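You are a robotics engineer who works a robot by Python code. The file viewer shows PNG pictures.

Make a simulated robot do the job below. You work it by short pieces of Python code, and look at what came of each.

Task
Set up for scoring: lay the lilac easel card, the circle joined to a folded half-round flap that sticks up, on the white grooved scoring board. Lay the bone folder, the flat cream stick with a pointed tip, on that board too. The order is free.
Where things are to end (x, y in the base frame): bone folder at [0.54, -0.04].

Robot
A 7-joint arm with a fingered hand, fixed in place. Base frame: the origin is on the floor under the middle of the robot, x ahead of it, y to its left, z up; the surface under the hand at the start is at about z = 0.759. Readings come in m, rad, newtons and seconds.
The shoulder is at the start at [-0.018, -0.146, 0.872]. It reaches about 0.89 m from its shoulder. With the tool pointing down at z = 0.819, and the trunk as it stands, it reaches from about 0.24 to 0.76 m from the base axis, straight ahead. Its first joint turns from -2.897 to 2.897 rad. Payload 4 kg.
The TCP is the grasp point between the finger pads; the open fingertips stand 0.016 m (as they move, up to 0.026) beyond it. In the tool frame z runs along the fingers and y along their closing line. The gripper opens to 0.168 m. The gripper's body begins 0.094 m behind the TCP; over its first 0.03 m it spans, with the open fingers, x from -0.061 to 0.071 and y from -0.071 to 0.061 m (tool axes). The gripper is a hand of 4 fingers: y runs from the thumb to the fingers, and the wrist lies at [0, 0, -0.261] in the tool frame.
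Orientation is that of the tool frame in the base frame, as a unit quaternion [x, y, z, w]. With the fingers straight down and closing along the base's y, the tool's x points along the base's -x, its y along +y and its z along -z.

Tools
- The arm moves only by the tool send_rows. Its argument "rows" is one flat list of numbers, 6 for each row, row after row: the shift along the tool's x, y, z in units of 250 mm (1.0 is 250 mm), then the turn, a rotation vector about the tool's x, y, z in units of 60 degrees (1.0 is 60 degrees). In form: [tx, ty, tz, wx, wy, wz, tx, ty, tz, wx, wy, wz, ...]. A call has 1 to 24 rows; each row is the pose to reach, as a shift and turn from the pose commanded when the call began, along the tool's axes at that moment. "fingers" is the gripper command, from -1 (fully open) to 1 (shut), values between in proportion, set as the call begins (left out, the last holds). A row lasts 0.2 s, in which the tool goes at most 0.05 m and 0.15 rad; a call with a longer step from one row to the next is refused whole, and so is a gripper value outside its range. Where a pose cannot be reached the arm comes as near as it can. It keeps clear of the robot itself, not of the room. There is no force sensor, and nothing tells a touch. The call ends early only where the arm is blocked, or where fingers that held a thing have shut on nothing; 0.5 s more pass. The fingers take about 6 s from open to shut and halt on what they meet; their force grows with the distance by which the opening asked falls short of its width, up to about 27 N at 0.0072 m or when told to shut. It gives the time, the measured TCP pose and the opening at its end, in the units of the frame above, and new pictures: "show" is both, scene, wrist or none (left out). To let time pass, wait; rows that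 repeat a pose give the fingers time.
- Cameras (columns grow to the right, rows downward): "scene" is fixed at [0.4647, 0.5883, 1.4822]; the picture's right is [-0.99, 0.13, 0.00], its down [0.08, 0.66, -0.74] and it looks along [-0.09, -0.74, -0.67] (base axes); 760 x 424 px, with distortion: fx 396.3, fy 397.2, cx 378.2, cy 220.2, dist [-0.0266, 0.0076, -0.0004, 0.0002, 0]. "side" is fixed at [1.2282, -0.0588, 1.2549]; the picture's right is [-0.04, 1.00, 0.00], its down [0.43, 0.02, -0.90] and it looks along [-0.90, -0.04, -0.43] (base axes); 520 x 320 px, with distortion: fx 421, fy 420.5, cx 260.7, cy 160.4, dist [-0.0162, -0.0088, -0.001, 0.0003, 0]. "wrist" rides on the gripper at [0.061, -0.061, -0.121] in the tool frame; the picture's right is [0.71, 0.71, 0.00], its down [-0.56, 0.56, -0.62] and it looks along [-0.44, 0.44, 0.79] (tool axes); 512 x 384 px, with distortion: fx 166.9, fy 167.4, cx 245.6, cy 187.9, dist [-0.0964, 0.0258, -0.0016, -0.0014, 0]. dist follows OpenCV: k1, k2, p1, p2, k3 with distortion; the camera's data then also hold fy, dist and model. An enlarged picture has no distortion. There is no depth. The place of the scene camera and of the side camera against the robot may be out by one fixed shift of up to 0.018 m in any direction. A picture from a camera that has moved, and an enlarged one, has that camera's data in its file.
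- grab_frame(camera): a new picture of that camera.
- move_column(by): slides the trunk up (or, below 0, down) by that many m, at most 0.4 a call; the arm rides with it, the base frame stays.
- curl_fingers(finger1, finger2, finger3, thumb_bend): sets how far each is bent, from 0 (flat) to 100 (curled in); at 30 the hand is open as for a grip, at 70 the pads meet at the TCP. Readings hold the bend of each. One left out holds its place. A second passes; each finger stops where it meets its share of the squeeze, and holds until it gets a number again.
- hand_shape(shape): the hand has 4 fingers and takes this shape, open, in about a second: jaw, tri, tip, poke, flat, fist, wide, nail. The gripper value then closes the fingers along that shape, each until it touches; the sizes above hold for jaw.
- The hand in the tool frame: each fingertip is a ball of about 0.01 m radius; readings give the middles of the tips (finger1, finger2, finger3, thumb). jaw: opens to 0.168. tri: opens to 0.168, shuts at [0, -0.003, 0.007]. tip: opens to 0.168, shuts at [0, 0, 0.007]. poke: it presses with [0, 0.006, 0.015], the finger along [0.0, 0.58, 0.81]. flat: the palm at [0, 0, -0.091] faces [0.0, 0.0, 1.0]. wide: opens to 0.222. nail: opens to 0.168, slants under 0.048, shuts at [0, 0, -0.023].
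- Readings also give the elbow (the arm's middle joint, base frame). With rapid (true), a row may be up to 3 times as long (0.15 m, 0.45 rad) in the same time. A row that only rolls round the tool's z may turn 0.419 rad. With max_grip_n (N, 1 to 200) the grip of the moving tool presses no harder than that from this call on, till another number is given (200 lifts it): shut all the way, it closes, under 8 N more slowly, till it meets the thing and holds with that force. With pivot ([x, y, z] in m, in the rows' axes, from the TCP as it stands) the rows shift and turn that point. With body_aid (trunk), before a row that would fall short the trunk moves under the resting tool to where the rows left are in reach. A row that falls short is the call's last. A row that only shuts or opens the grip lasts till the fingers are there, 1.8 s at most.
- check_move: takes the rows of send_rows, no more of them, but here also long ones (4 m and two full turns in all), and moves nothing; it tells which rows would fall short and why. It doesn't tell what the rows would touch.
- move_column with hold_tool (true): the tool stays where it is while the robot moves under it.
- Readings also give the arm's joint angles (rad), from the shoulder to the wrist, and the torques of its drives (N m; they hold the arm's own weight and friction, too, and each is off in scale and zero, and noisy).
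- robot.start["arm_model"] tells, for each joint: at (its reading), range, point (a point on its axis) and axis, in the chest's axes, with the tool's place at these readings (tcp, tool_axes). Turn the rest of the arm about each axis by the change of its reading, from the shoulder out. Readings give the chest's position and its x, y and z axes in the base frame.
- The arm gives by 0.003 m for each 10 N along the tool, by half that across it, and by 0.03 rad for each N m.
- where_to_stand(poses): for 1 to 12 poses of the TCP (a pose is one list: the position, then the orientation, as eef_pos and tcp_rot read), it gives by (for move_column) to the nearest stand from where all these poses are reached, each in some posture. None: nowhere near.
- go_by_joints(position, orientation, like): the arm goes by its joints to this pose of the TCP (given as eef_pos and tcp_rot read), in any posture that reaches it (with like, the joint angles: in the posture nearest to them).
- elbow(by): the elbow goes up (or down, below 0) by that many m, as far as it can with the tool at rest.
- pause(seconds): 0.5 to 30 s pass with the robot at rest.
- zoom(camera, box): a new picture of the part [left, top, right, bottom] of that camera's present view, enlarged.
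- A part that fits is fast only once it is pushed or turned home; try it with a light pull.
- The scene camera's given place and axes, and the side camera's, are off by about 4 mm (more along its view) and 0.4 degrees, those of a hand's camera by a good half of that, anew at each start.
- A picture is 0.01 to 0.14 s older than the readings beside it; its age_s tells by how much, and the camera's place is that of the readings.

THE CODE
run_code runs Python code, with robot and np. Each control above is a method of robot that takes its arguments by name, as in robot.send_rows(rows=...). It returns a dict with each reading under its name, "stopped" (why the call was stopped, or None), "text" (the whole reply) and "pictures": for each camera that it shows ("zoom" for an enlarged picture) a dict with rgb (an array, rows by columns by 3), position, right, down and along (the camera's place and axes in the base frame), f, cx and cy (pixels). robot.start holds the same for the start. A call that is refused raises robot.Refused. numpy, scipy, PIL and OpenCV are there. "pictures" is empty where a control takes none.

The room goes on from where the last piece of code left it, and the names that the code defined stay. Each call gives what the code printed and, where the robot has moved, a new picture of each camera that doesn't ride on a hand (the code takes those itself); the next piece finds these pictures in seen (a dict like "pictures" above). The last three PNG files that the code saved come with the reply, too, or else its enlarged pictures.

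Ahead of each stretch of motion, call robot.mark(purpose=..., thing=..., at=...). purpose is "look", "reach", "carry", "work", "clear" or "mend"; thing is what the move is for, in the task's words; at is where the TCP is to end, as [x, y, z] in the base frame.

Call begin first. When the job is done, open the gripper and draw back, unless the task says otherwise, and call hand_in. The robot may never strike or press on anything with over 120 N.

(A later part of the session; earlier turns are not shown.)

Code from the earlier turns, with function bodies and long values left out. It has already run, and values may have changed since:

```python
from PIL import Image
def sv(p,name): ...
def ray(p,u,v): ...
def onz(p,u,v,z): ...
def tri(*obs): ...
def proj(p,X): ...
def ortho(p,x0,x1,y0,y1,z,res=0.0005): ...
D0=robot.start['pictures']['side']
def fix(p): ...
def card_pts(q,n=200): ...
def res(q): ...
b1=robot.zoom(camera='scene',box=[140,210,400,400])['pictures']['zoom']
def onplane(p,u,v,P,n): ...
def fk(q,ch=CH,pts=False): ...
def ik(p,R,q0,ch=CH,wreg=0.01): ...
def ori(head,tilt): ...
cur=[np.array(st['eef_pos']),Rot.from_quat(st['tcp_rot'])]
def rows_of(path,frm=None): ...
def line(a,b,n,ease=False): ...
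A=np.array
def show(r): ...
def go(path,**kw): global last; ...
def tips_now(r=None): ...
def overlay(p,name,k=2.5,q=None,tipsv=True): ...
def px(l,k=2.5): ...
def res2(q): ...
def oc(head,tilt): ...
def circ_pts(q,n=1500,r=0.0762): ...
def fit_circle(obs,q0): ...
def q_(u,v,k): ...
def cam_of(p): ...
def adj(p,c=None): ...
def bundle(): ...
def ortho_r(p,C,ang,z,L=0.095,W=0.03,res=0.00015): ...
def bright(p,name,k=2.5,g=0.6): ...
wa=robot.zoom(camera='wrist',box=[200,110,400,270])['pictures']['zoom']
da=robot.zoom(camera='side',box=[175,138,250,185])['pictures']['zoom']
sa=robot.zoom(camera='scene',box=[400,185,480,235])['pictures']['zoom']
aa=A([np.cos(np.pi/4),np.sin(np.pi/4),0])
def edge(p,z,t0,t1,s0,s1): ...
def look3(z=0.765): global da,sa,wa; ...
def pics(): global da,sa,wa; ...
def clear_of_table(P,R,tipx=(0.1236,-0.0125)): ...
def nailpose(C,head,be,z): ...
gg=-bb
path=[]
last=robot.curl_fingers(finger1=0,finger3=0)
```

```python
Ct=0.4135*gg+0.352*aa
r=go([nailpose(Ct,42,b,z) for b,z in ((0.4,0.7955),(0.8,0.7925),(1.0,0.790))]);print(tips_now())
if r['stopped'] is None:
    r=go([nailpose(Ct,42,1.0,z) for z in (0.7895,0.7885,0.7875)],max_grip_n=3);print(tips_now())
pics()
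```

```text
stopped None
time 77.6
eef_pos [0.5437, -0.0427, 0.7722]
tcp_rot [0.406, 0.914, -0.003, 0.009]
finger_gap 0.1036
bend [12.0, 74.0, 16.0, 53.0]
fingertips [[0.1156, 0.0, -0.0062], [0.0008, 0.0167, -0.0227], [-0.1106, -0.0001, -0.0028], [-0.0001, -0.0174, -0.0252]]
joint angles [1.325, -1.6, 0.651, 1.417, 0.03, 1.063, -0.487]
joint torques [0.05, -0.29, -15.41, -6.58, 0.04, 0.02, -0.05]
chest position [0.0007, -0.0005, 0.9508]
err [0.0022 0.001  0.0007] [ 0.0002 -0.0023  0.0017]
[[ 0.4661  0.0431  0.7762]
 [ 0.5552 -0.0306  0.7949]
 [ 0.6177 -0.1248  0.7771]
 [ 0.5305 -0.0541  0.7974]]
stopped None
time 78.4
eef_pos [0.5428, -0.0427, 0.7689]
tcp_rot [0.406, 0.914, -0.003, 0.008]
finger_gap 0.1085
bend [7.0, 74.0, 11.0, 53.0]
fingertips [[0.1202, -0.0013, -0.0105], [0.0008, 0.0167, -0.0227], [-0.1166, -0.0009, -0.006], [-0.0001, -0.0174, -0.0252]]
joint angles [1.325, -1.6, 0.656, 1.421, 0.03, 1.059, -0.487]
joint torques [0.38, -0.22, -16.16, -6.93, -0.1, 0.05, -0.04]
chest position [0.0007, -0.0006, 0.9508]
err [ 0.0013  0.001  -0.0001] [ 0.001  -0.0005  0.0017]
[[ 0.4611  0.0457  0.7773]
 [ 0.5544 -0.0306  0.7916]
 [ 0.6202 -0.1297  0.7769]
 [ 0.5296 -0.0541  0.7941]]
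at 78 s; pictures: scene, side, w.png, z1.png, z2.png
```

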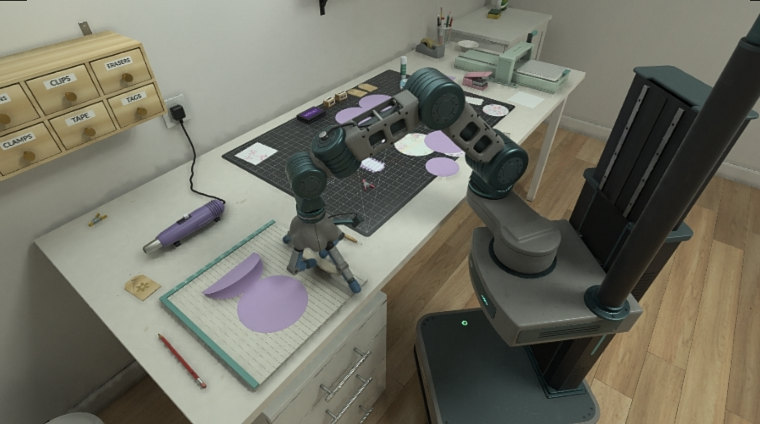

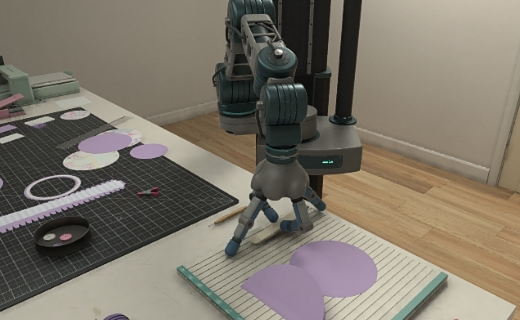

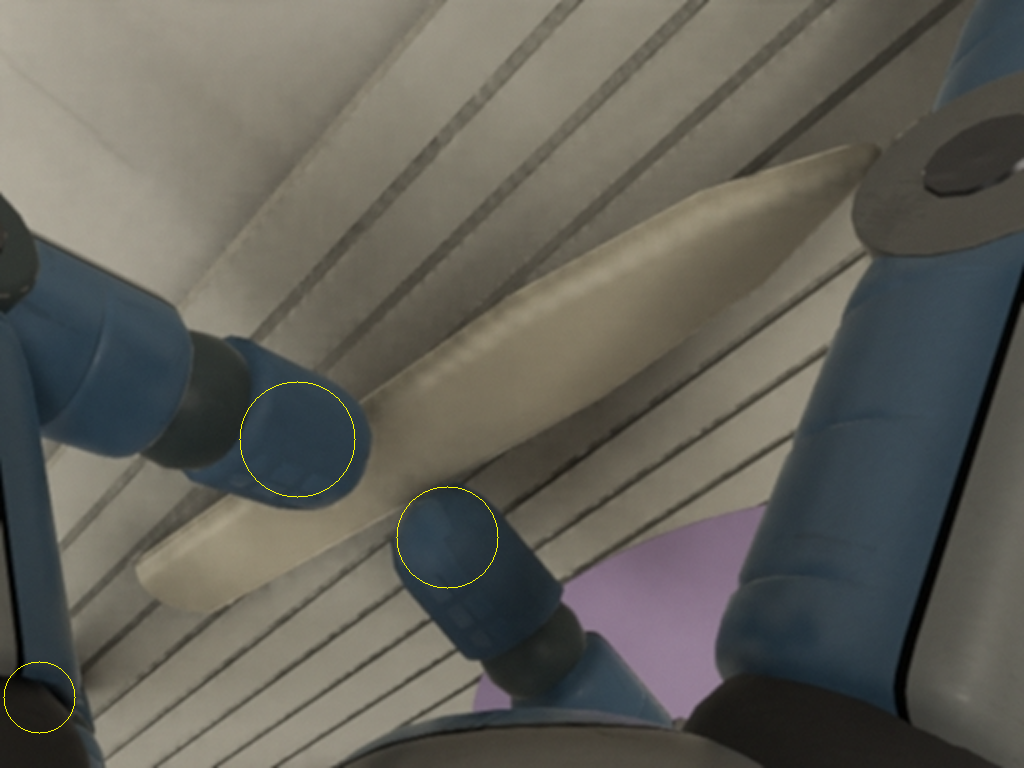

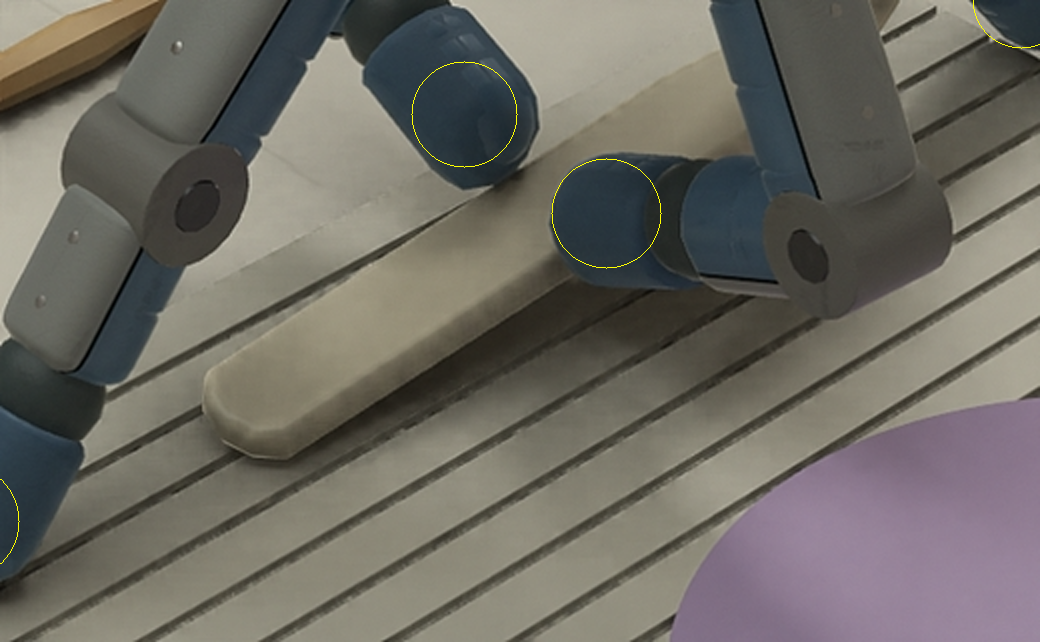

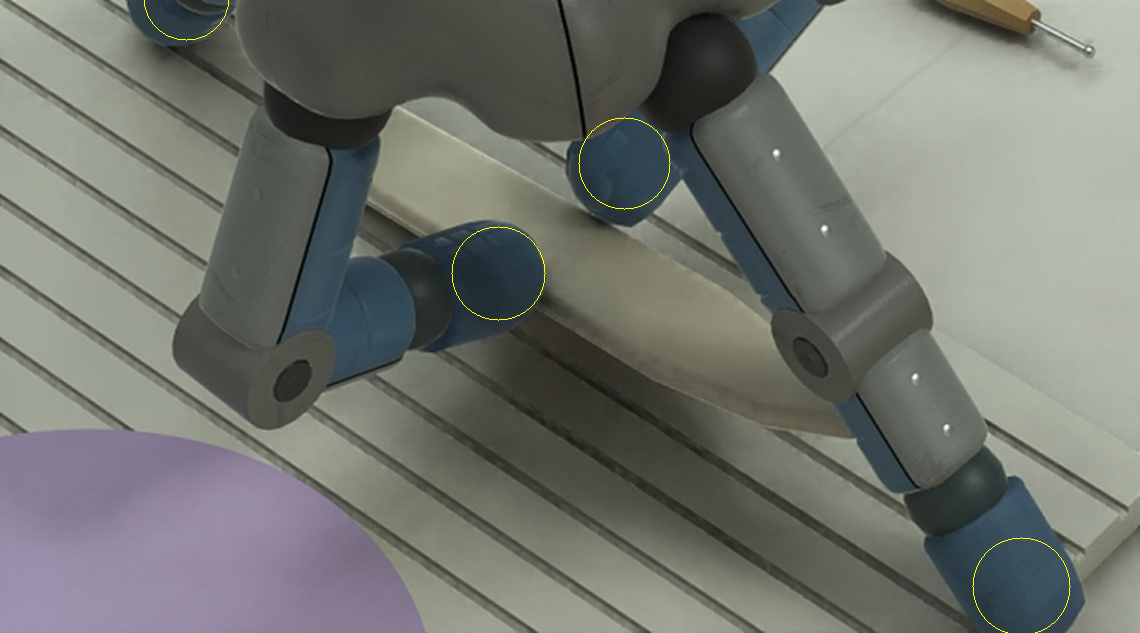

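```python
print(last['shape'])
robot.mark(purpose='clear',thing='bone folder',at=[0.53,-0.05,0.90])
r=go([nailpose(Ct,42,1.0,z) for z in (0.7855,0.7845)],fingers=1-2*0.032/0.168);print(tips_now())
if max(r['fingertips'][1][2],r['fingertips'][3][2])>-0.017:
    r=go([nailpose(Ct,42,1.0,z) for z in (0.81,0.835)])
pics()
```

```text
fingers
stopped None
time 79.3
eef_pos [0.5428, -0.0425, 0.7668]
tcp_rot [0.406, 0.914, -0.003, 0.008]
finger_gap 0.0304
bend [6.0, 70.0, 9.0, 45.0]
fingertips [[0.1227, -0.0001, -0.011], [0.0001, 0.0249, -0.0231], [-0.1196, -0.0003, -0.0083], [-0.0001, -0.0239, -0.024]]
joint angles [1.328, -1.604, 0.658, 1.426, 0.03, 1.049, -0.485]
joint torques [0.26, -0.25, -16.17, -6.79, 0.06, 0.05, -0.02]
chest position [0.0007, -0.0005, 0.9508]
err [0.0013 0.0012 0.0008] [ 0.001  -0.0005  0.0017]
[[ 0.4603  0.0486  0.7757]
 [ 0.5609 -0.0255  0.7899]
 [ 0.6226 -0.1313  0.7771]
 [ 0.5248 -0.0583  0.7908]]
at 79 s; pictures: scene, side, w.png, z1.png, z2.png
```

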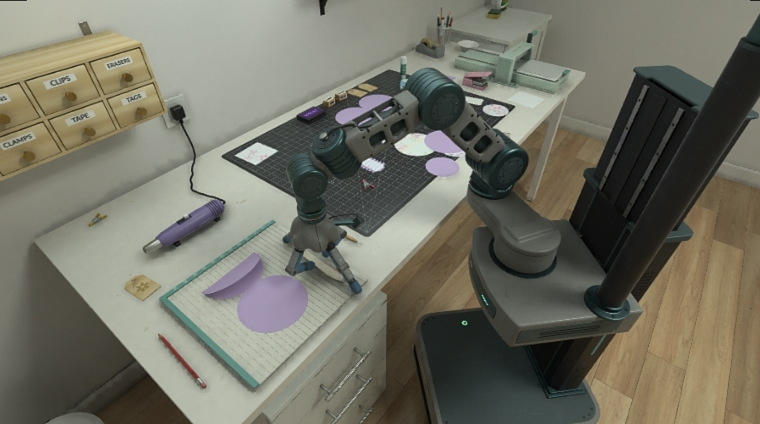

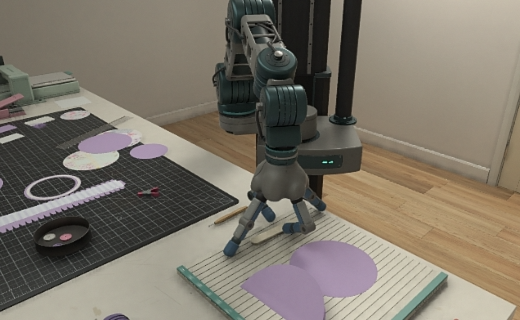

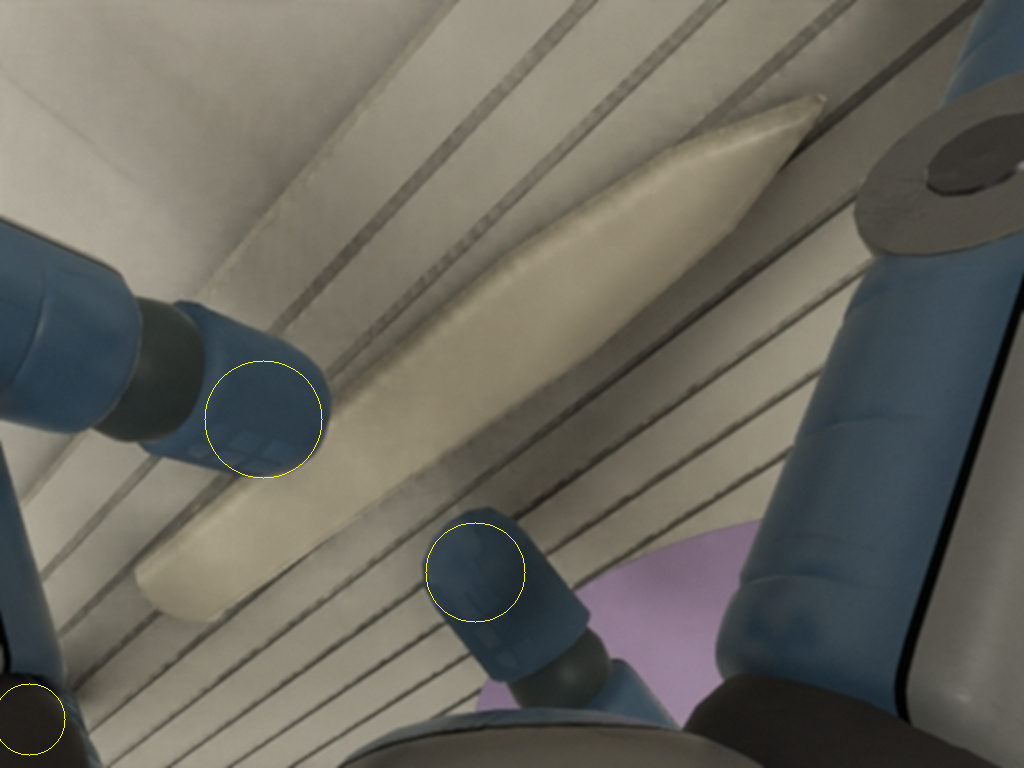

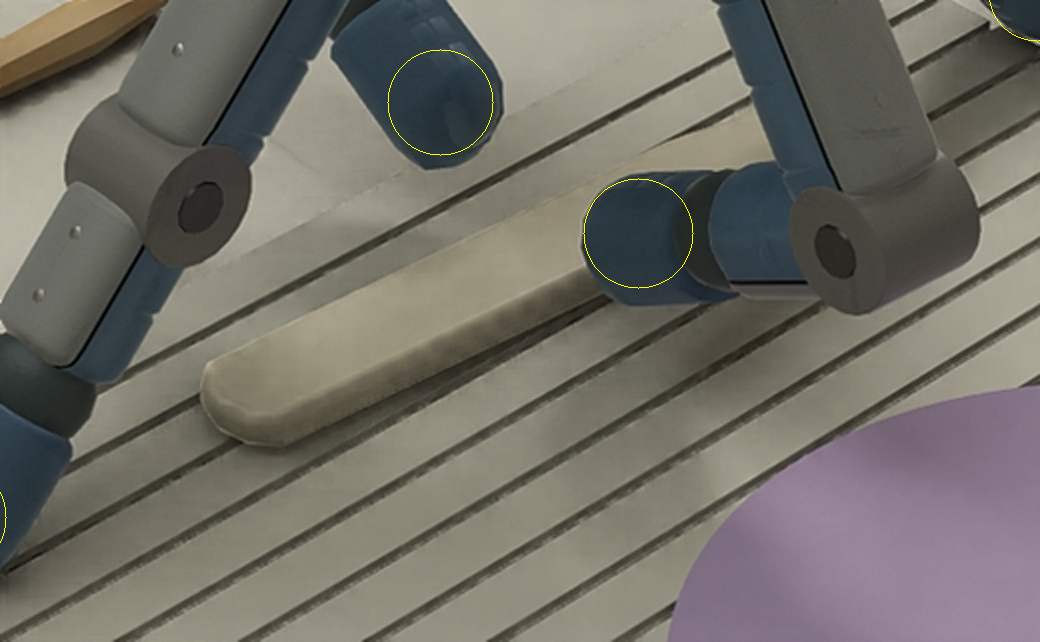

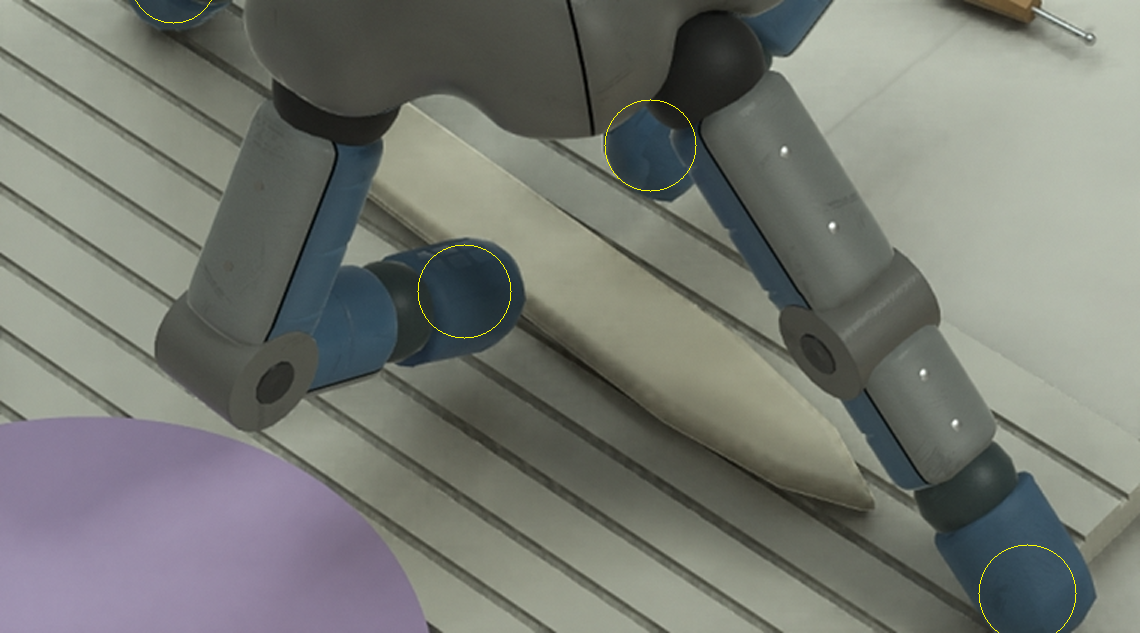

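```python
Image.fromarray(np.vstack([ortho_r(adj(p),[0.54,-0.04],np.radians(-45),0.7738) for p in (wa,sa,da)])).save('o1.png')
```

```text
at 79 s; pictures: o1.png
```

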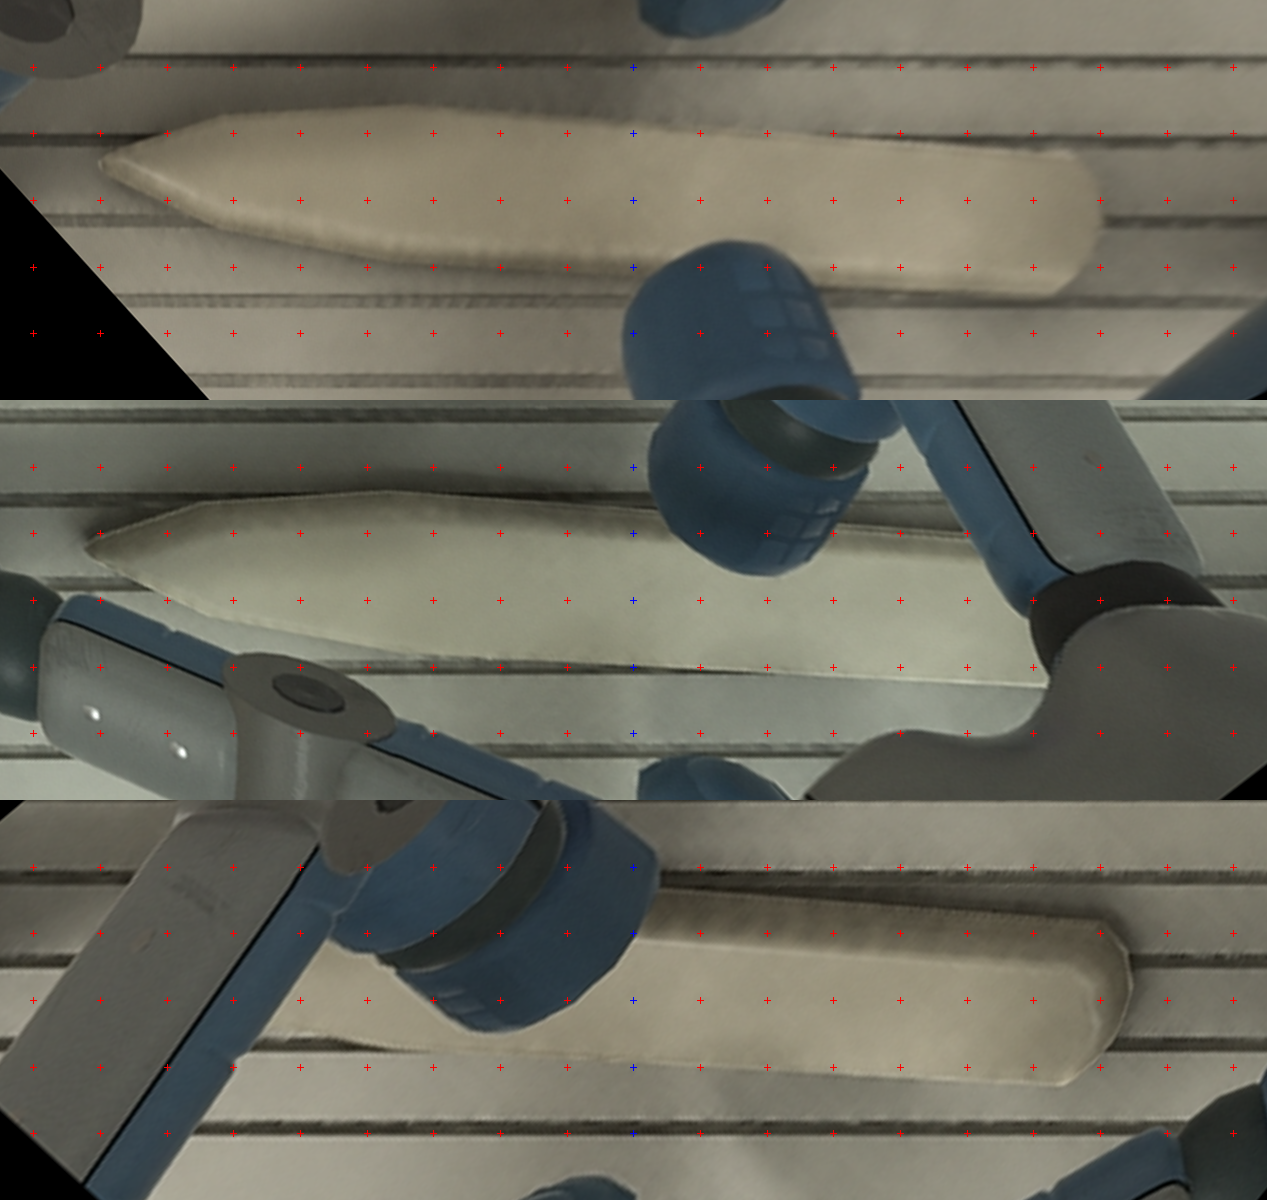

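```python
P1,R1=cur[0].copy(),cur[1];E=A([0.47,-0.10,0.96])
robot.mark(purpose='clear',thing='bone folder',at=[float(x) for x in E])
p1=[(P1+[0,0,dz],R1) for dz in (0.008,0.025,0.05)]
p2=line(p1[-1],(E,ori(42,0)),12,True)
t=robot.check_move(rows=rows_of(p1+p2))['text'];print(t)
if t.startswith('every'):
    go(p1);r=go(p2,fingers=-1.0)
    if r['finger_gap']<0.16:
        last=robot.pause(seconds=2.0);show(last)
    e1=robot.zoom(camera='scene',box=[140,210,400,400])['pictures']['zoom']
    Image.fromarray(np.hstack([ortho(adj(p),0.38,0.95,-0.28,0.29,0.769,0.0007) for p in (b1,e1)])).save('o1.png')
    e2=robot.zoom(camera='side',box=[0,100,200,260])['pictures']['zoom']
    Image.fromarray(np.hstack([ortho(adj(p),-0.05,0.65,-0.72,-0.25,0.761,0.001) for p in (D0,e2)])).save('o2.png')
```

```text
every row is in reach
fingertips at the last pose, as now bent (base frame): [[0.388, -0.007, 0.972], [0.489, -0.082, 0.984], [0.55, -0.187, 0.969], [0.453, -0.115, 0.985]]
stopped None
time 80.5
eef_pos [0.5429, -0.0436, 0.817]
tcp_rot [0.406, 0.914, -0.003, 0.008]
finger_gap 0.031
bend [5.0, 70.0, 5.0, 45.0]
fingertips [[0.1244, 0.0, -0.0119], [0.0, 0.0259, -0.0227], [-0.1236, 0.0, -0.0138], [0.0, -0.0249, -0.0231]]
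joint angles [1.292, -1.566, 0.565, 1.396, 0.037, 1.171, -0.496]
joint torques [-0.04, 0.33, -15.76, -7.44, 0.05, 0.23, -0.01]
chest position [0.0008, -0.0006, 0.9508]
err [0.0014 0.0001 0.001 ] [ 0.001  -0.0005  0.0017]
stopped None
time 83.2
eef_pos [0.4722, -0.0992, 0.9613]
tcp_rot [0.405, 0.914, 0.001, 0.001]
finger_gap 0.1666
bend [5.0, 30.0, 5.0, 29.0]
fingertips [[0.1244, 0.0, -0.0119], [0.0001, 0.0934, 0.0061], [-0.1236, 0.0, -0.0138], [0.0005, -0.0939, 0.0059]]
joint angles [1.354, -1.511, 0.225, 1.375, -0.033, 1.539, -0.545]
joint torques [-0.18, 0.21, -11.36, -7.7, -0.05, 0.22, 0.04]
chest position [0.0006, -0.0001, 0.9478]
err [0.0022 0.0008 0.0013] [ 0.001  -0.0026  0.0035]
at 83 s; pictures: scene, side, o1.png, o2.png
```

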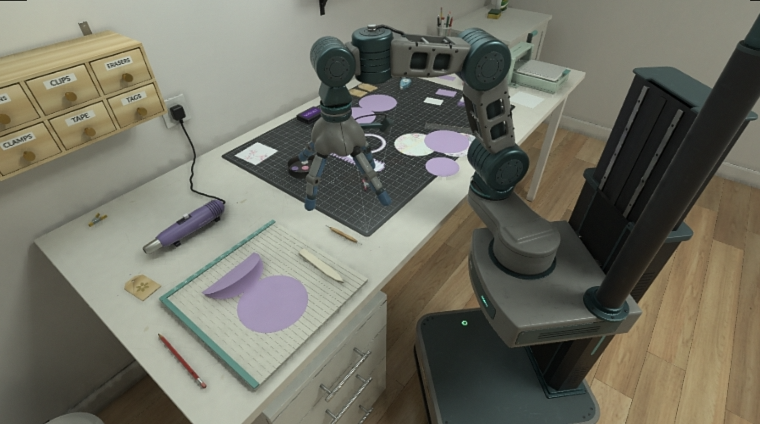

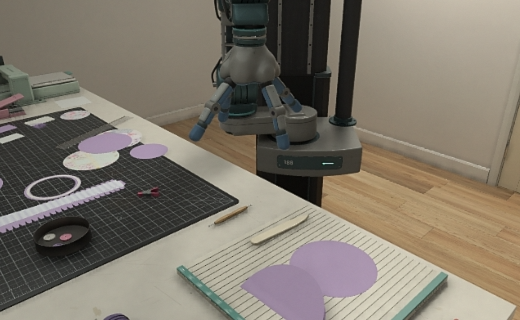

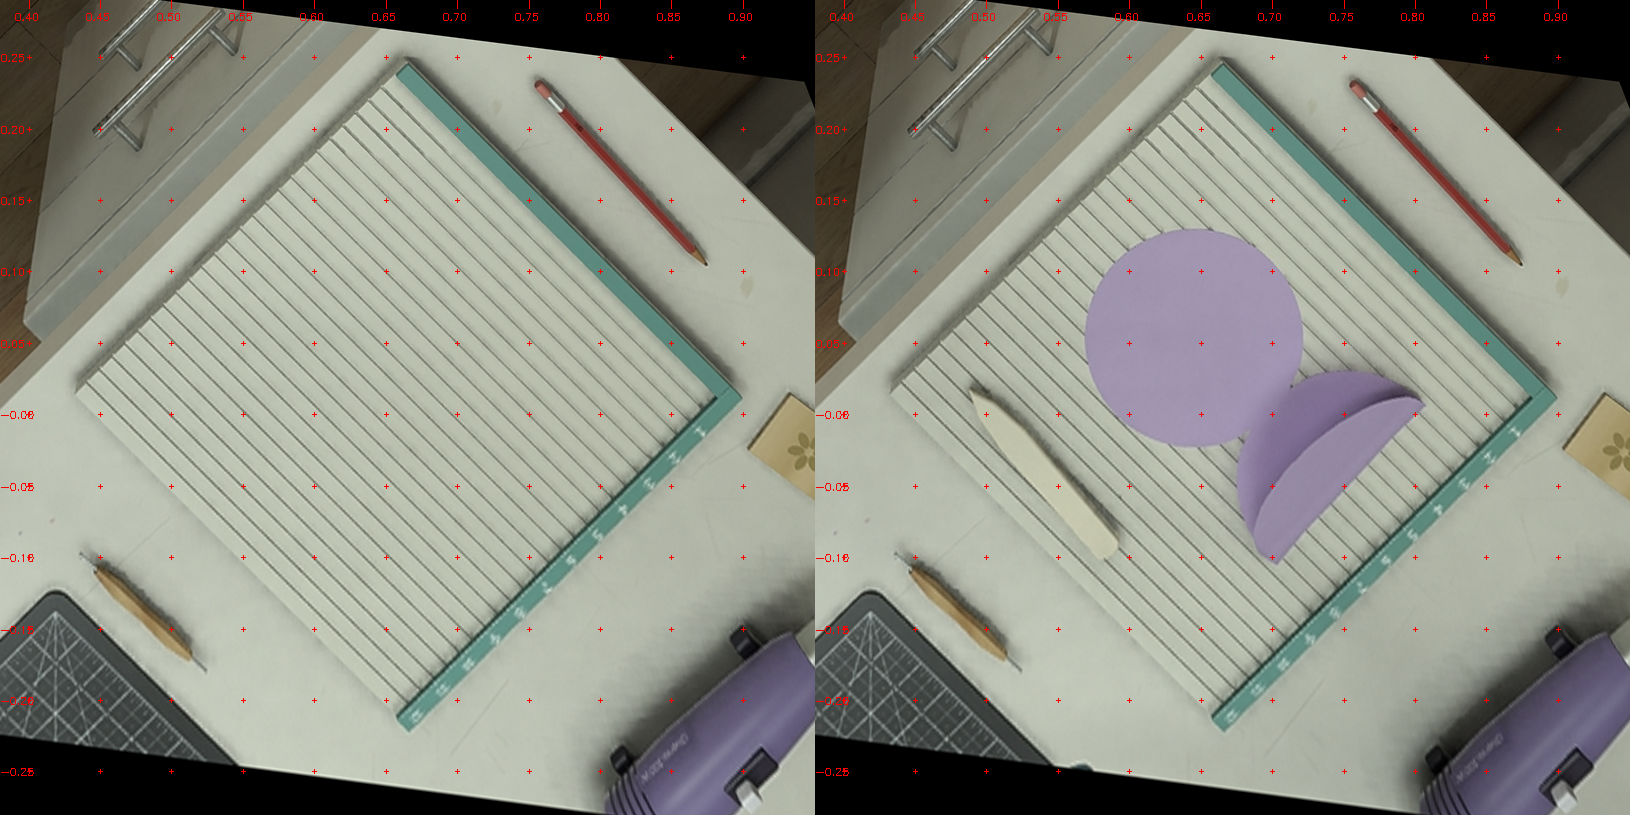

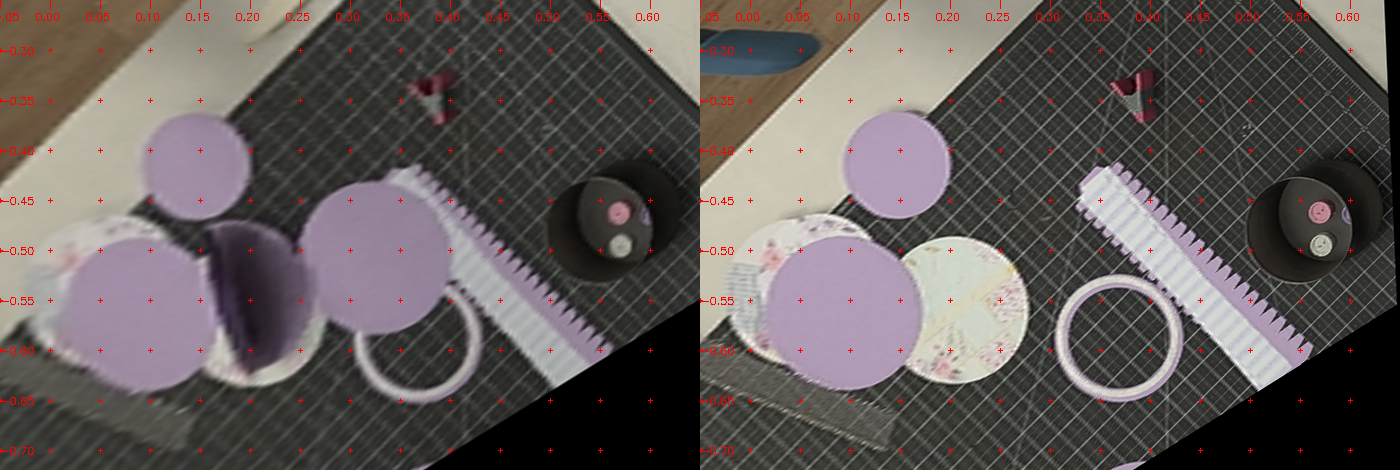

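Request:
hand_in()

```text
Handed in.
```

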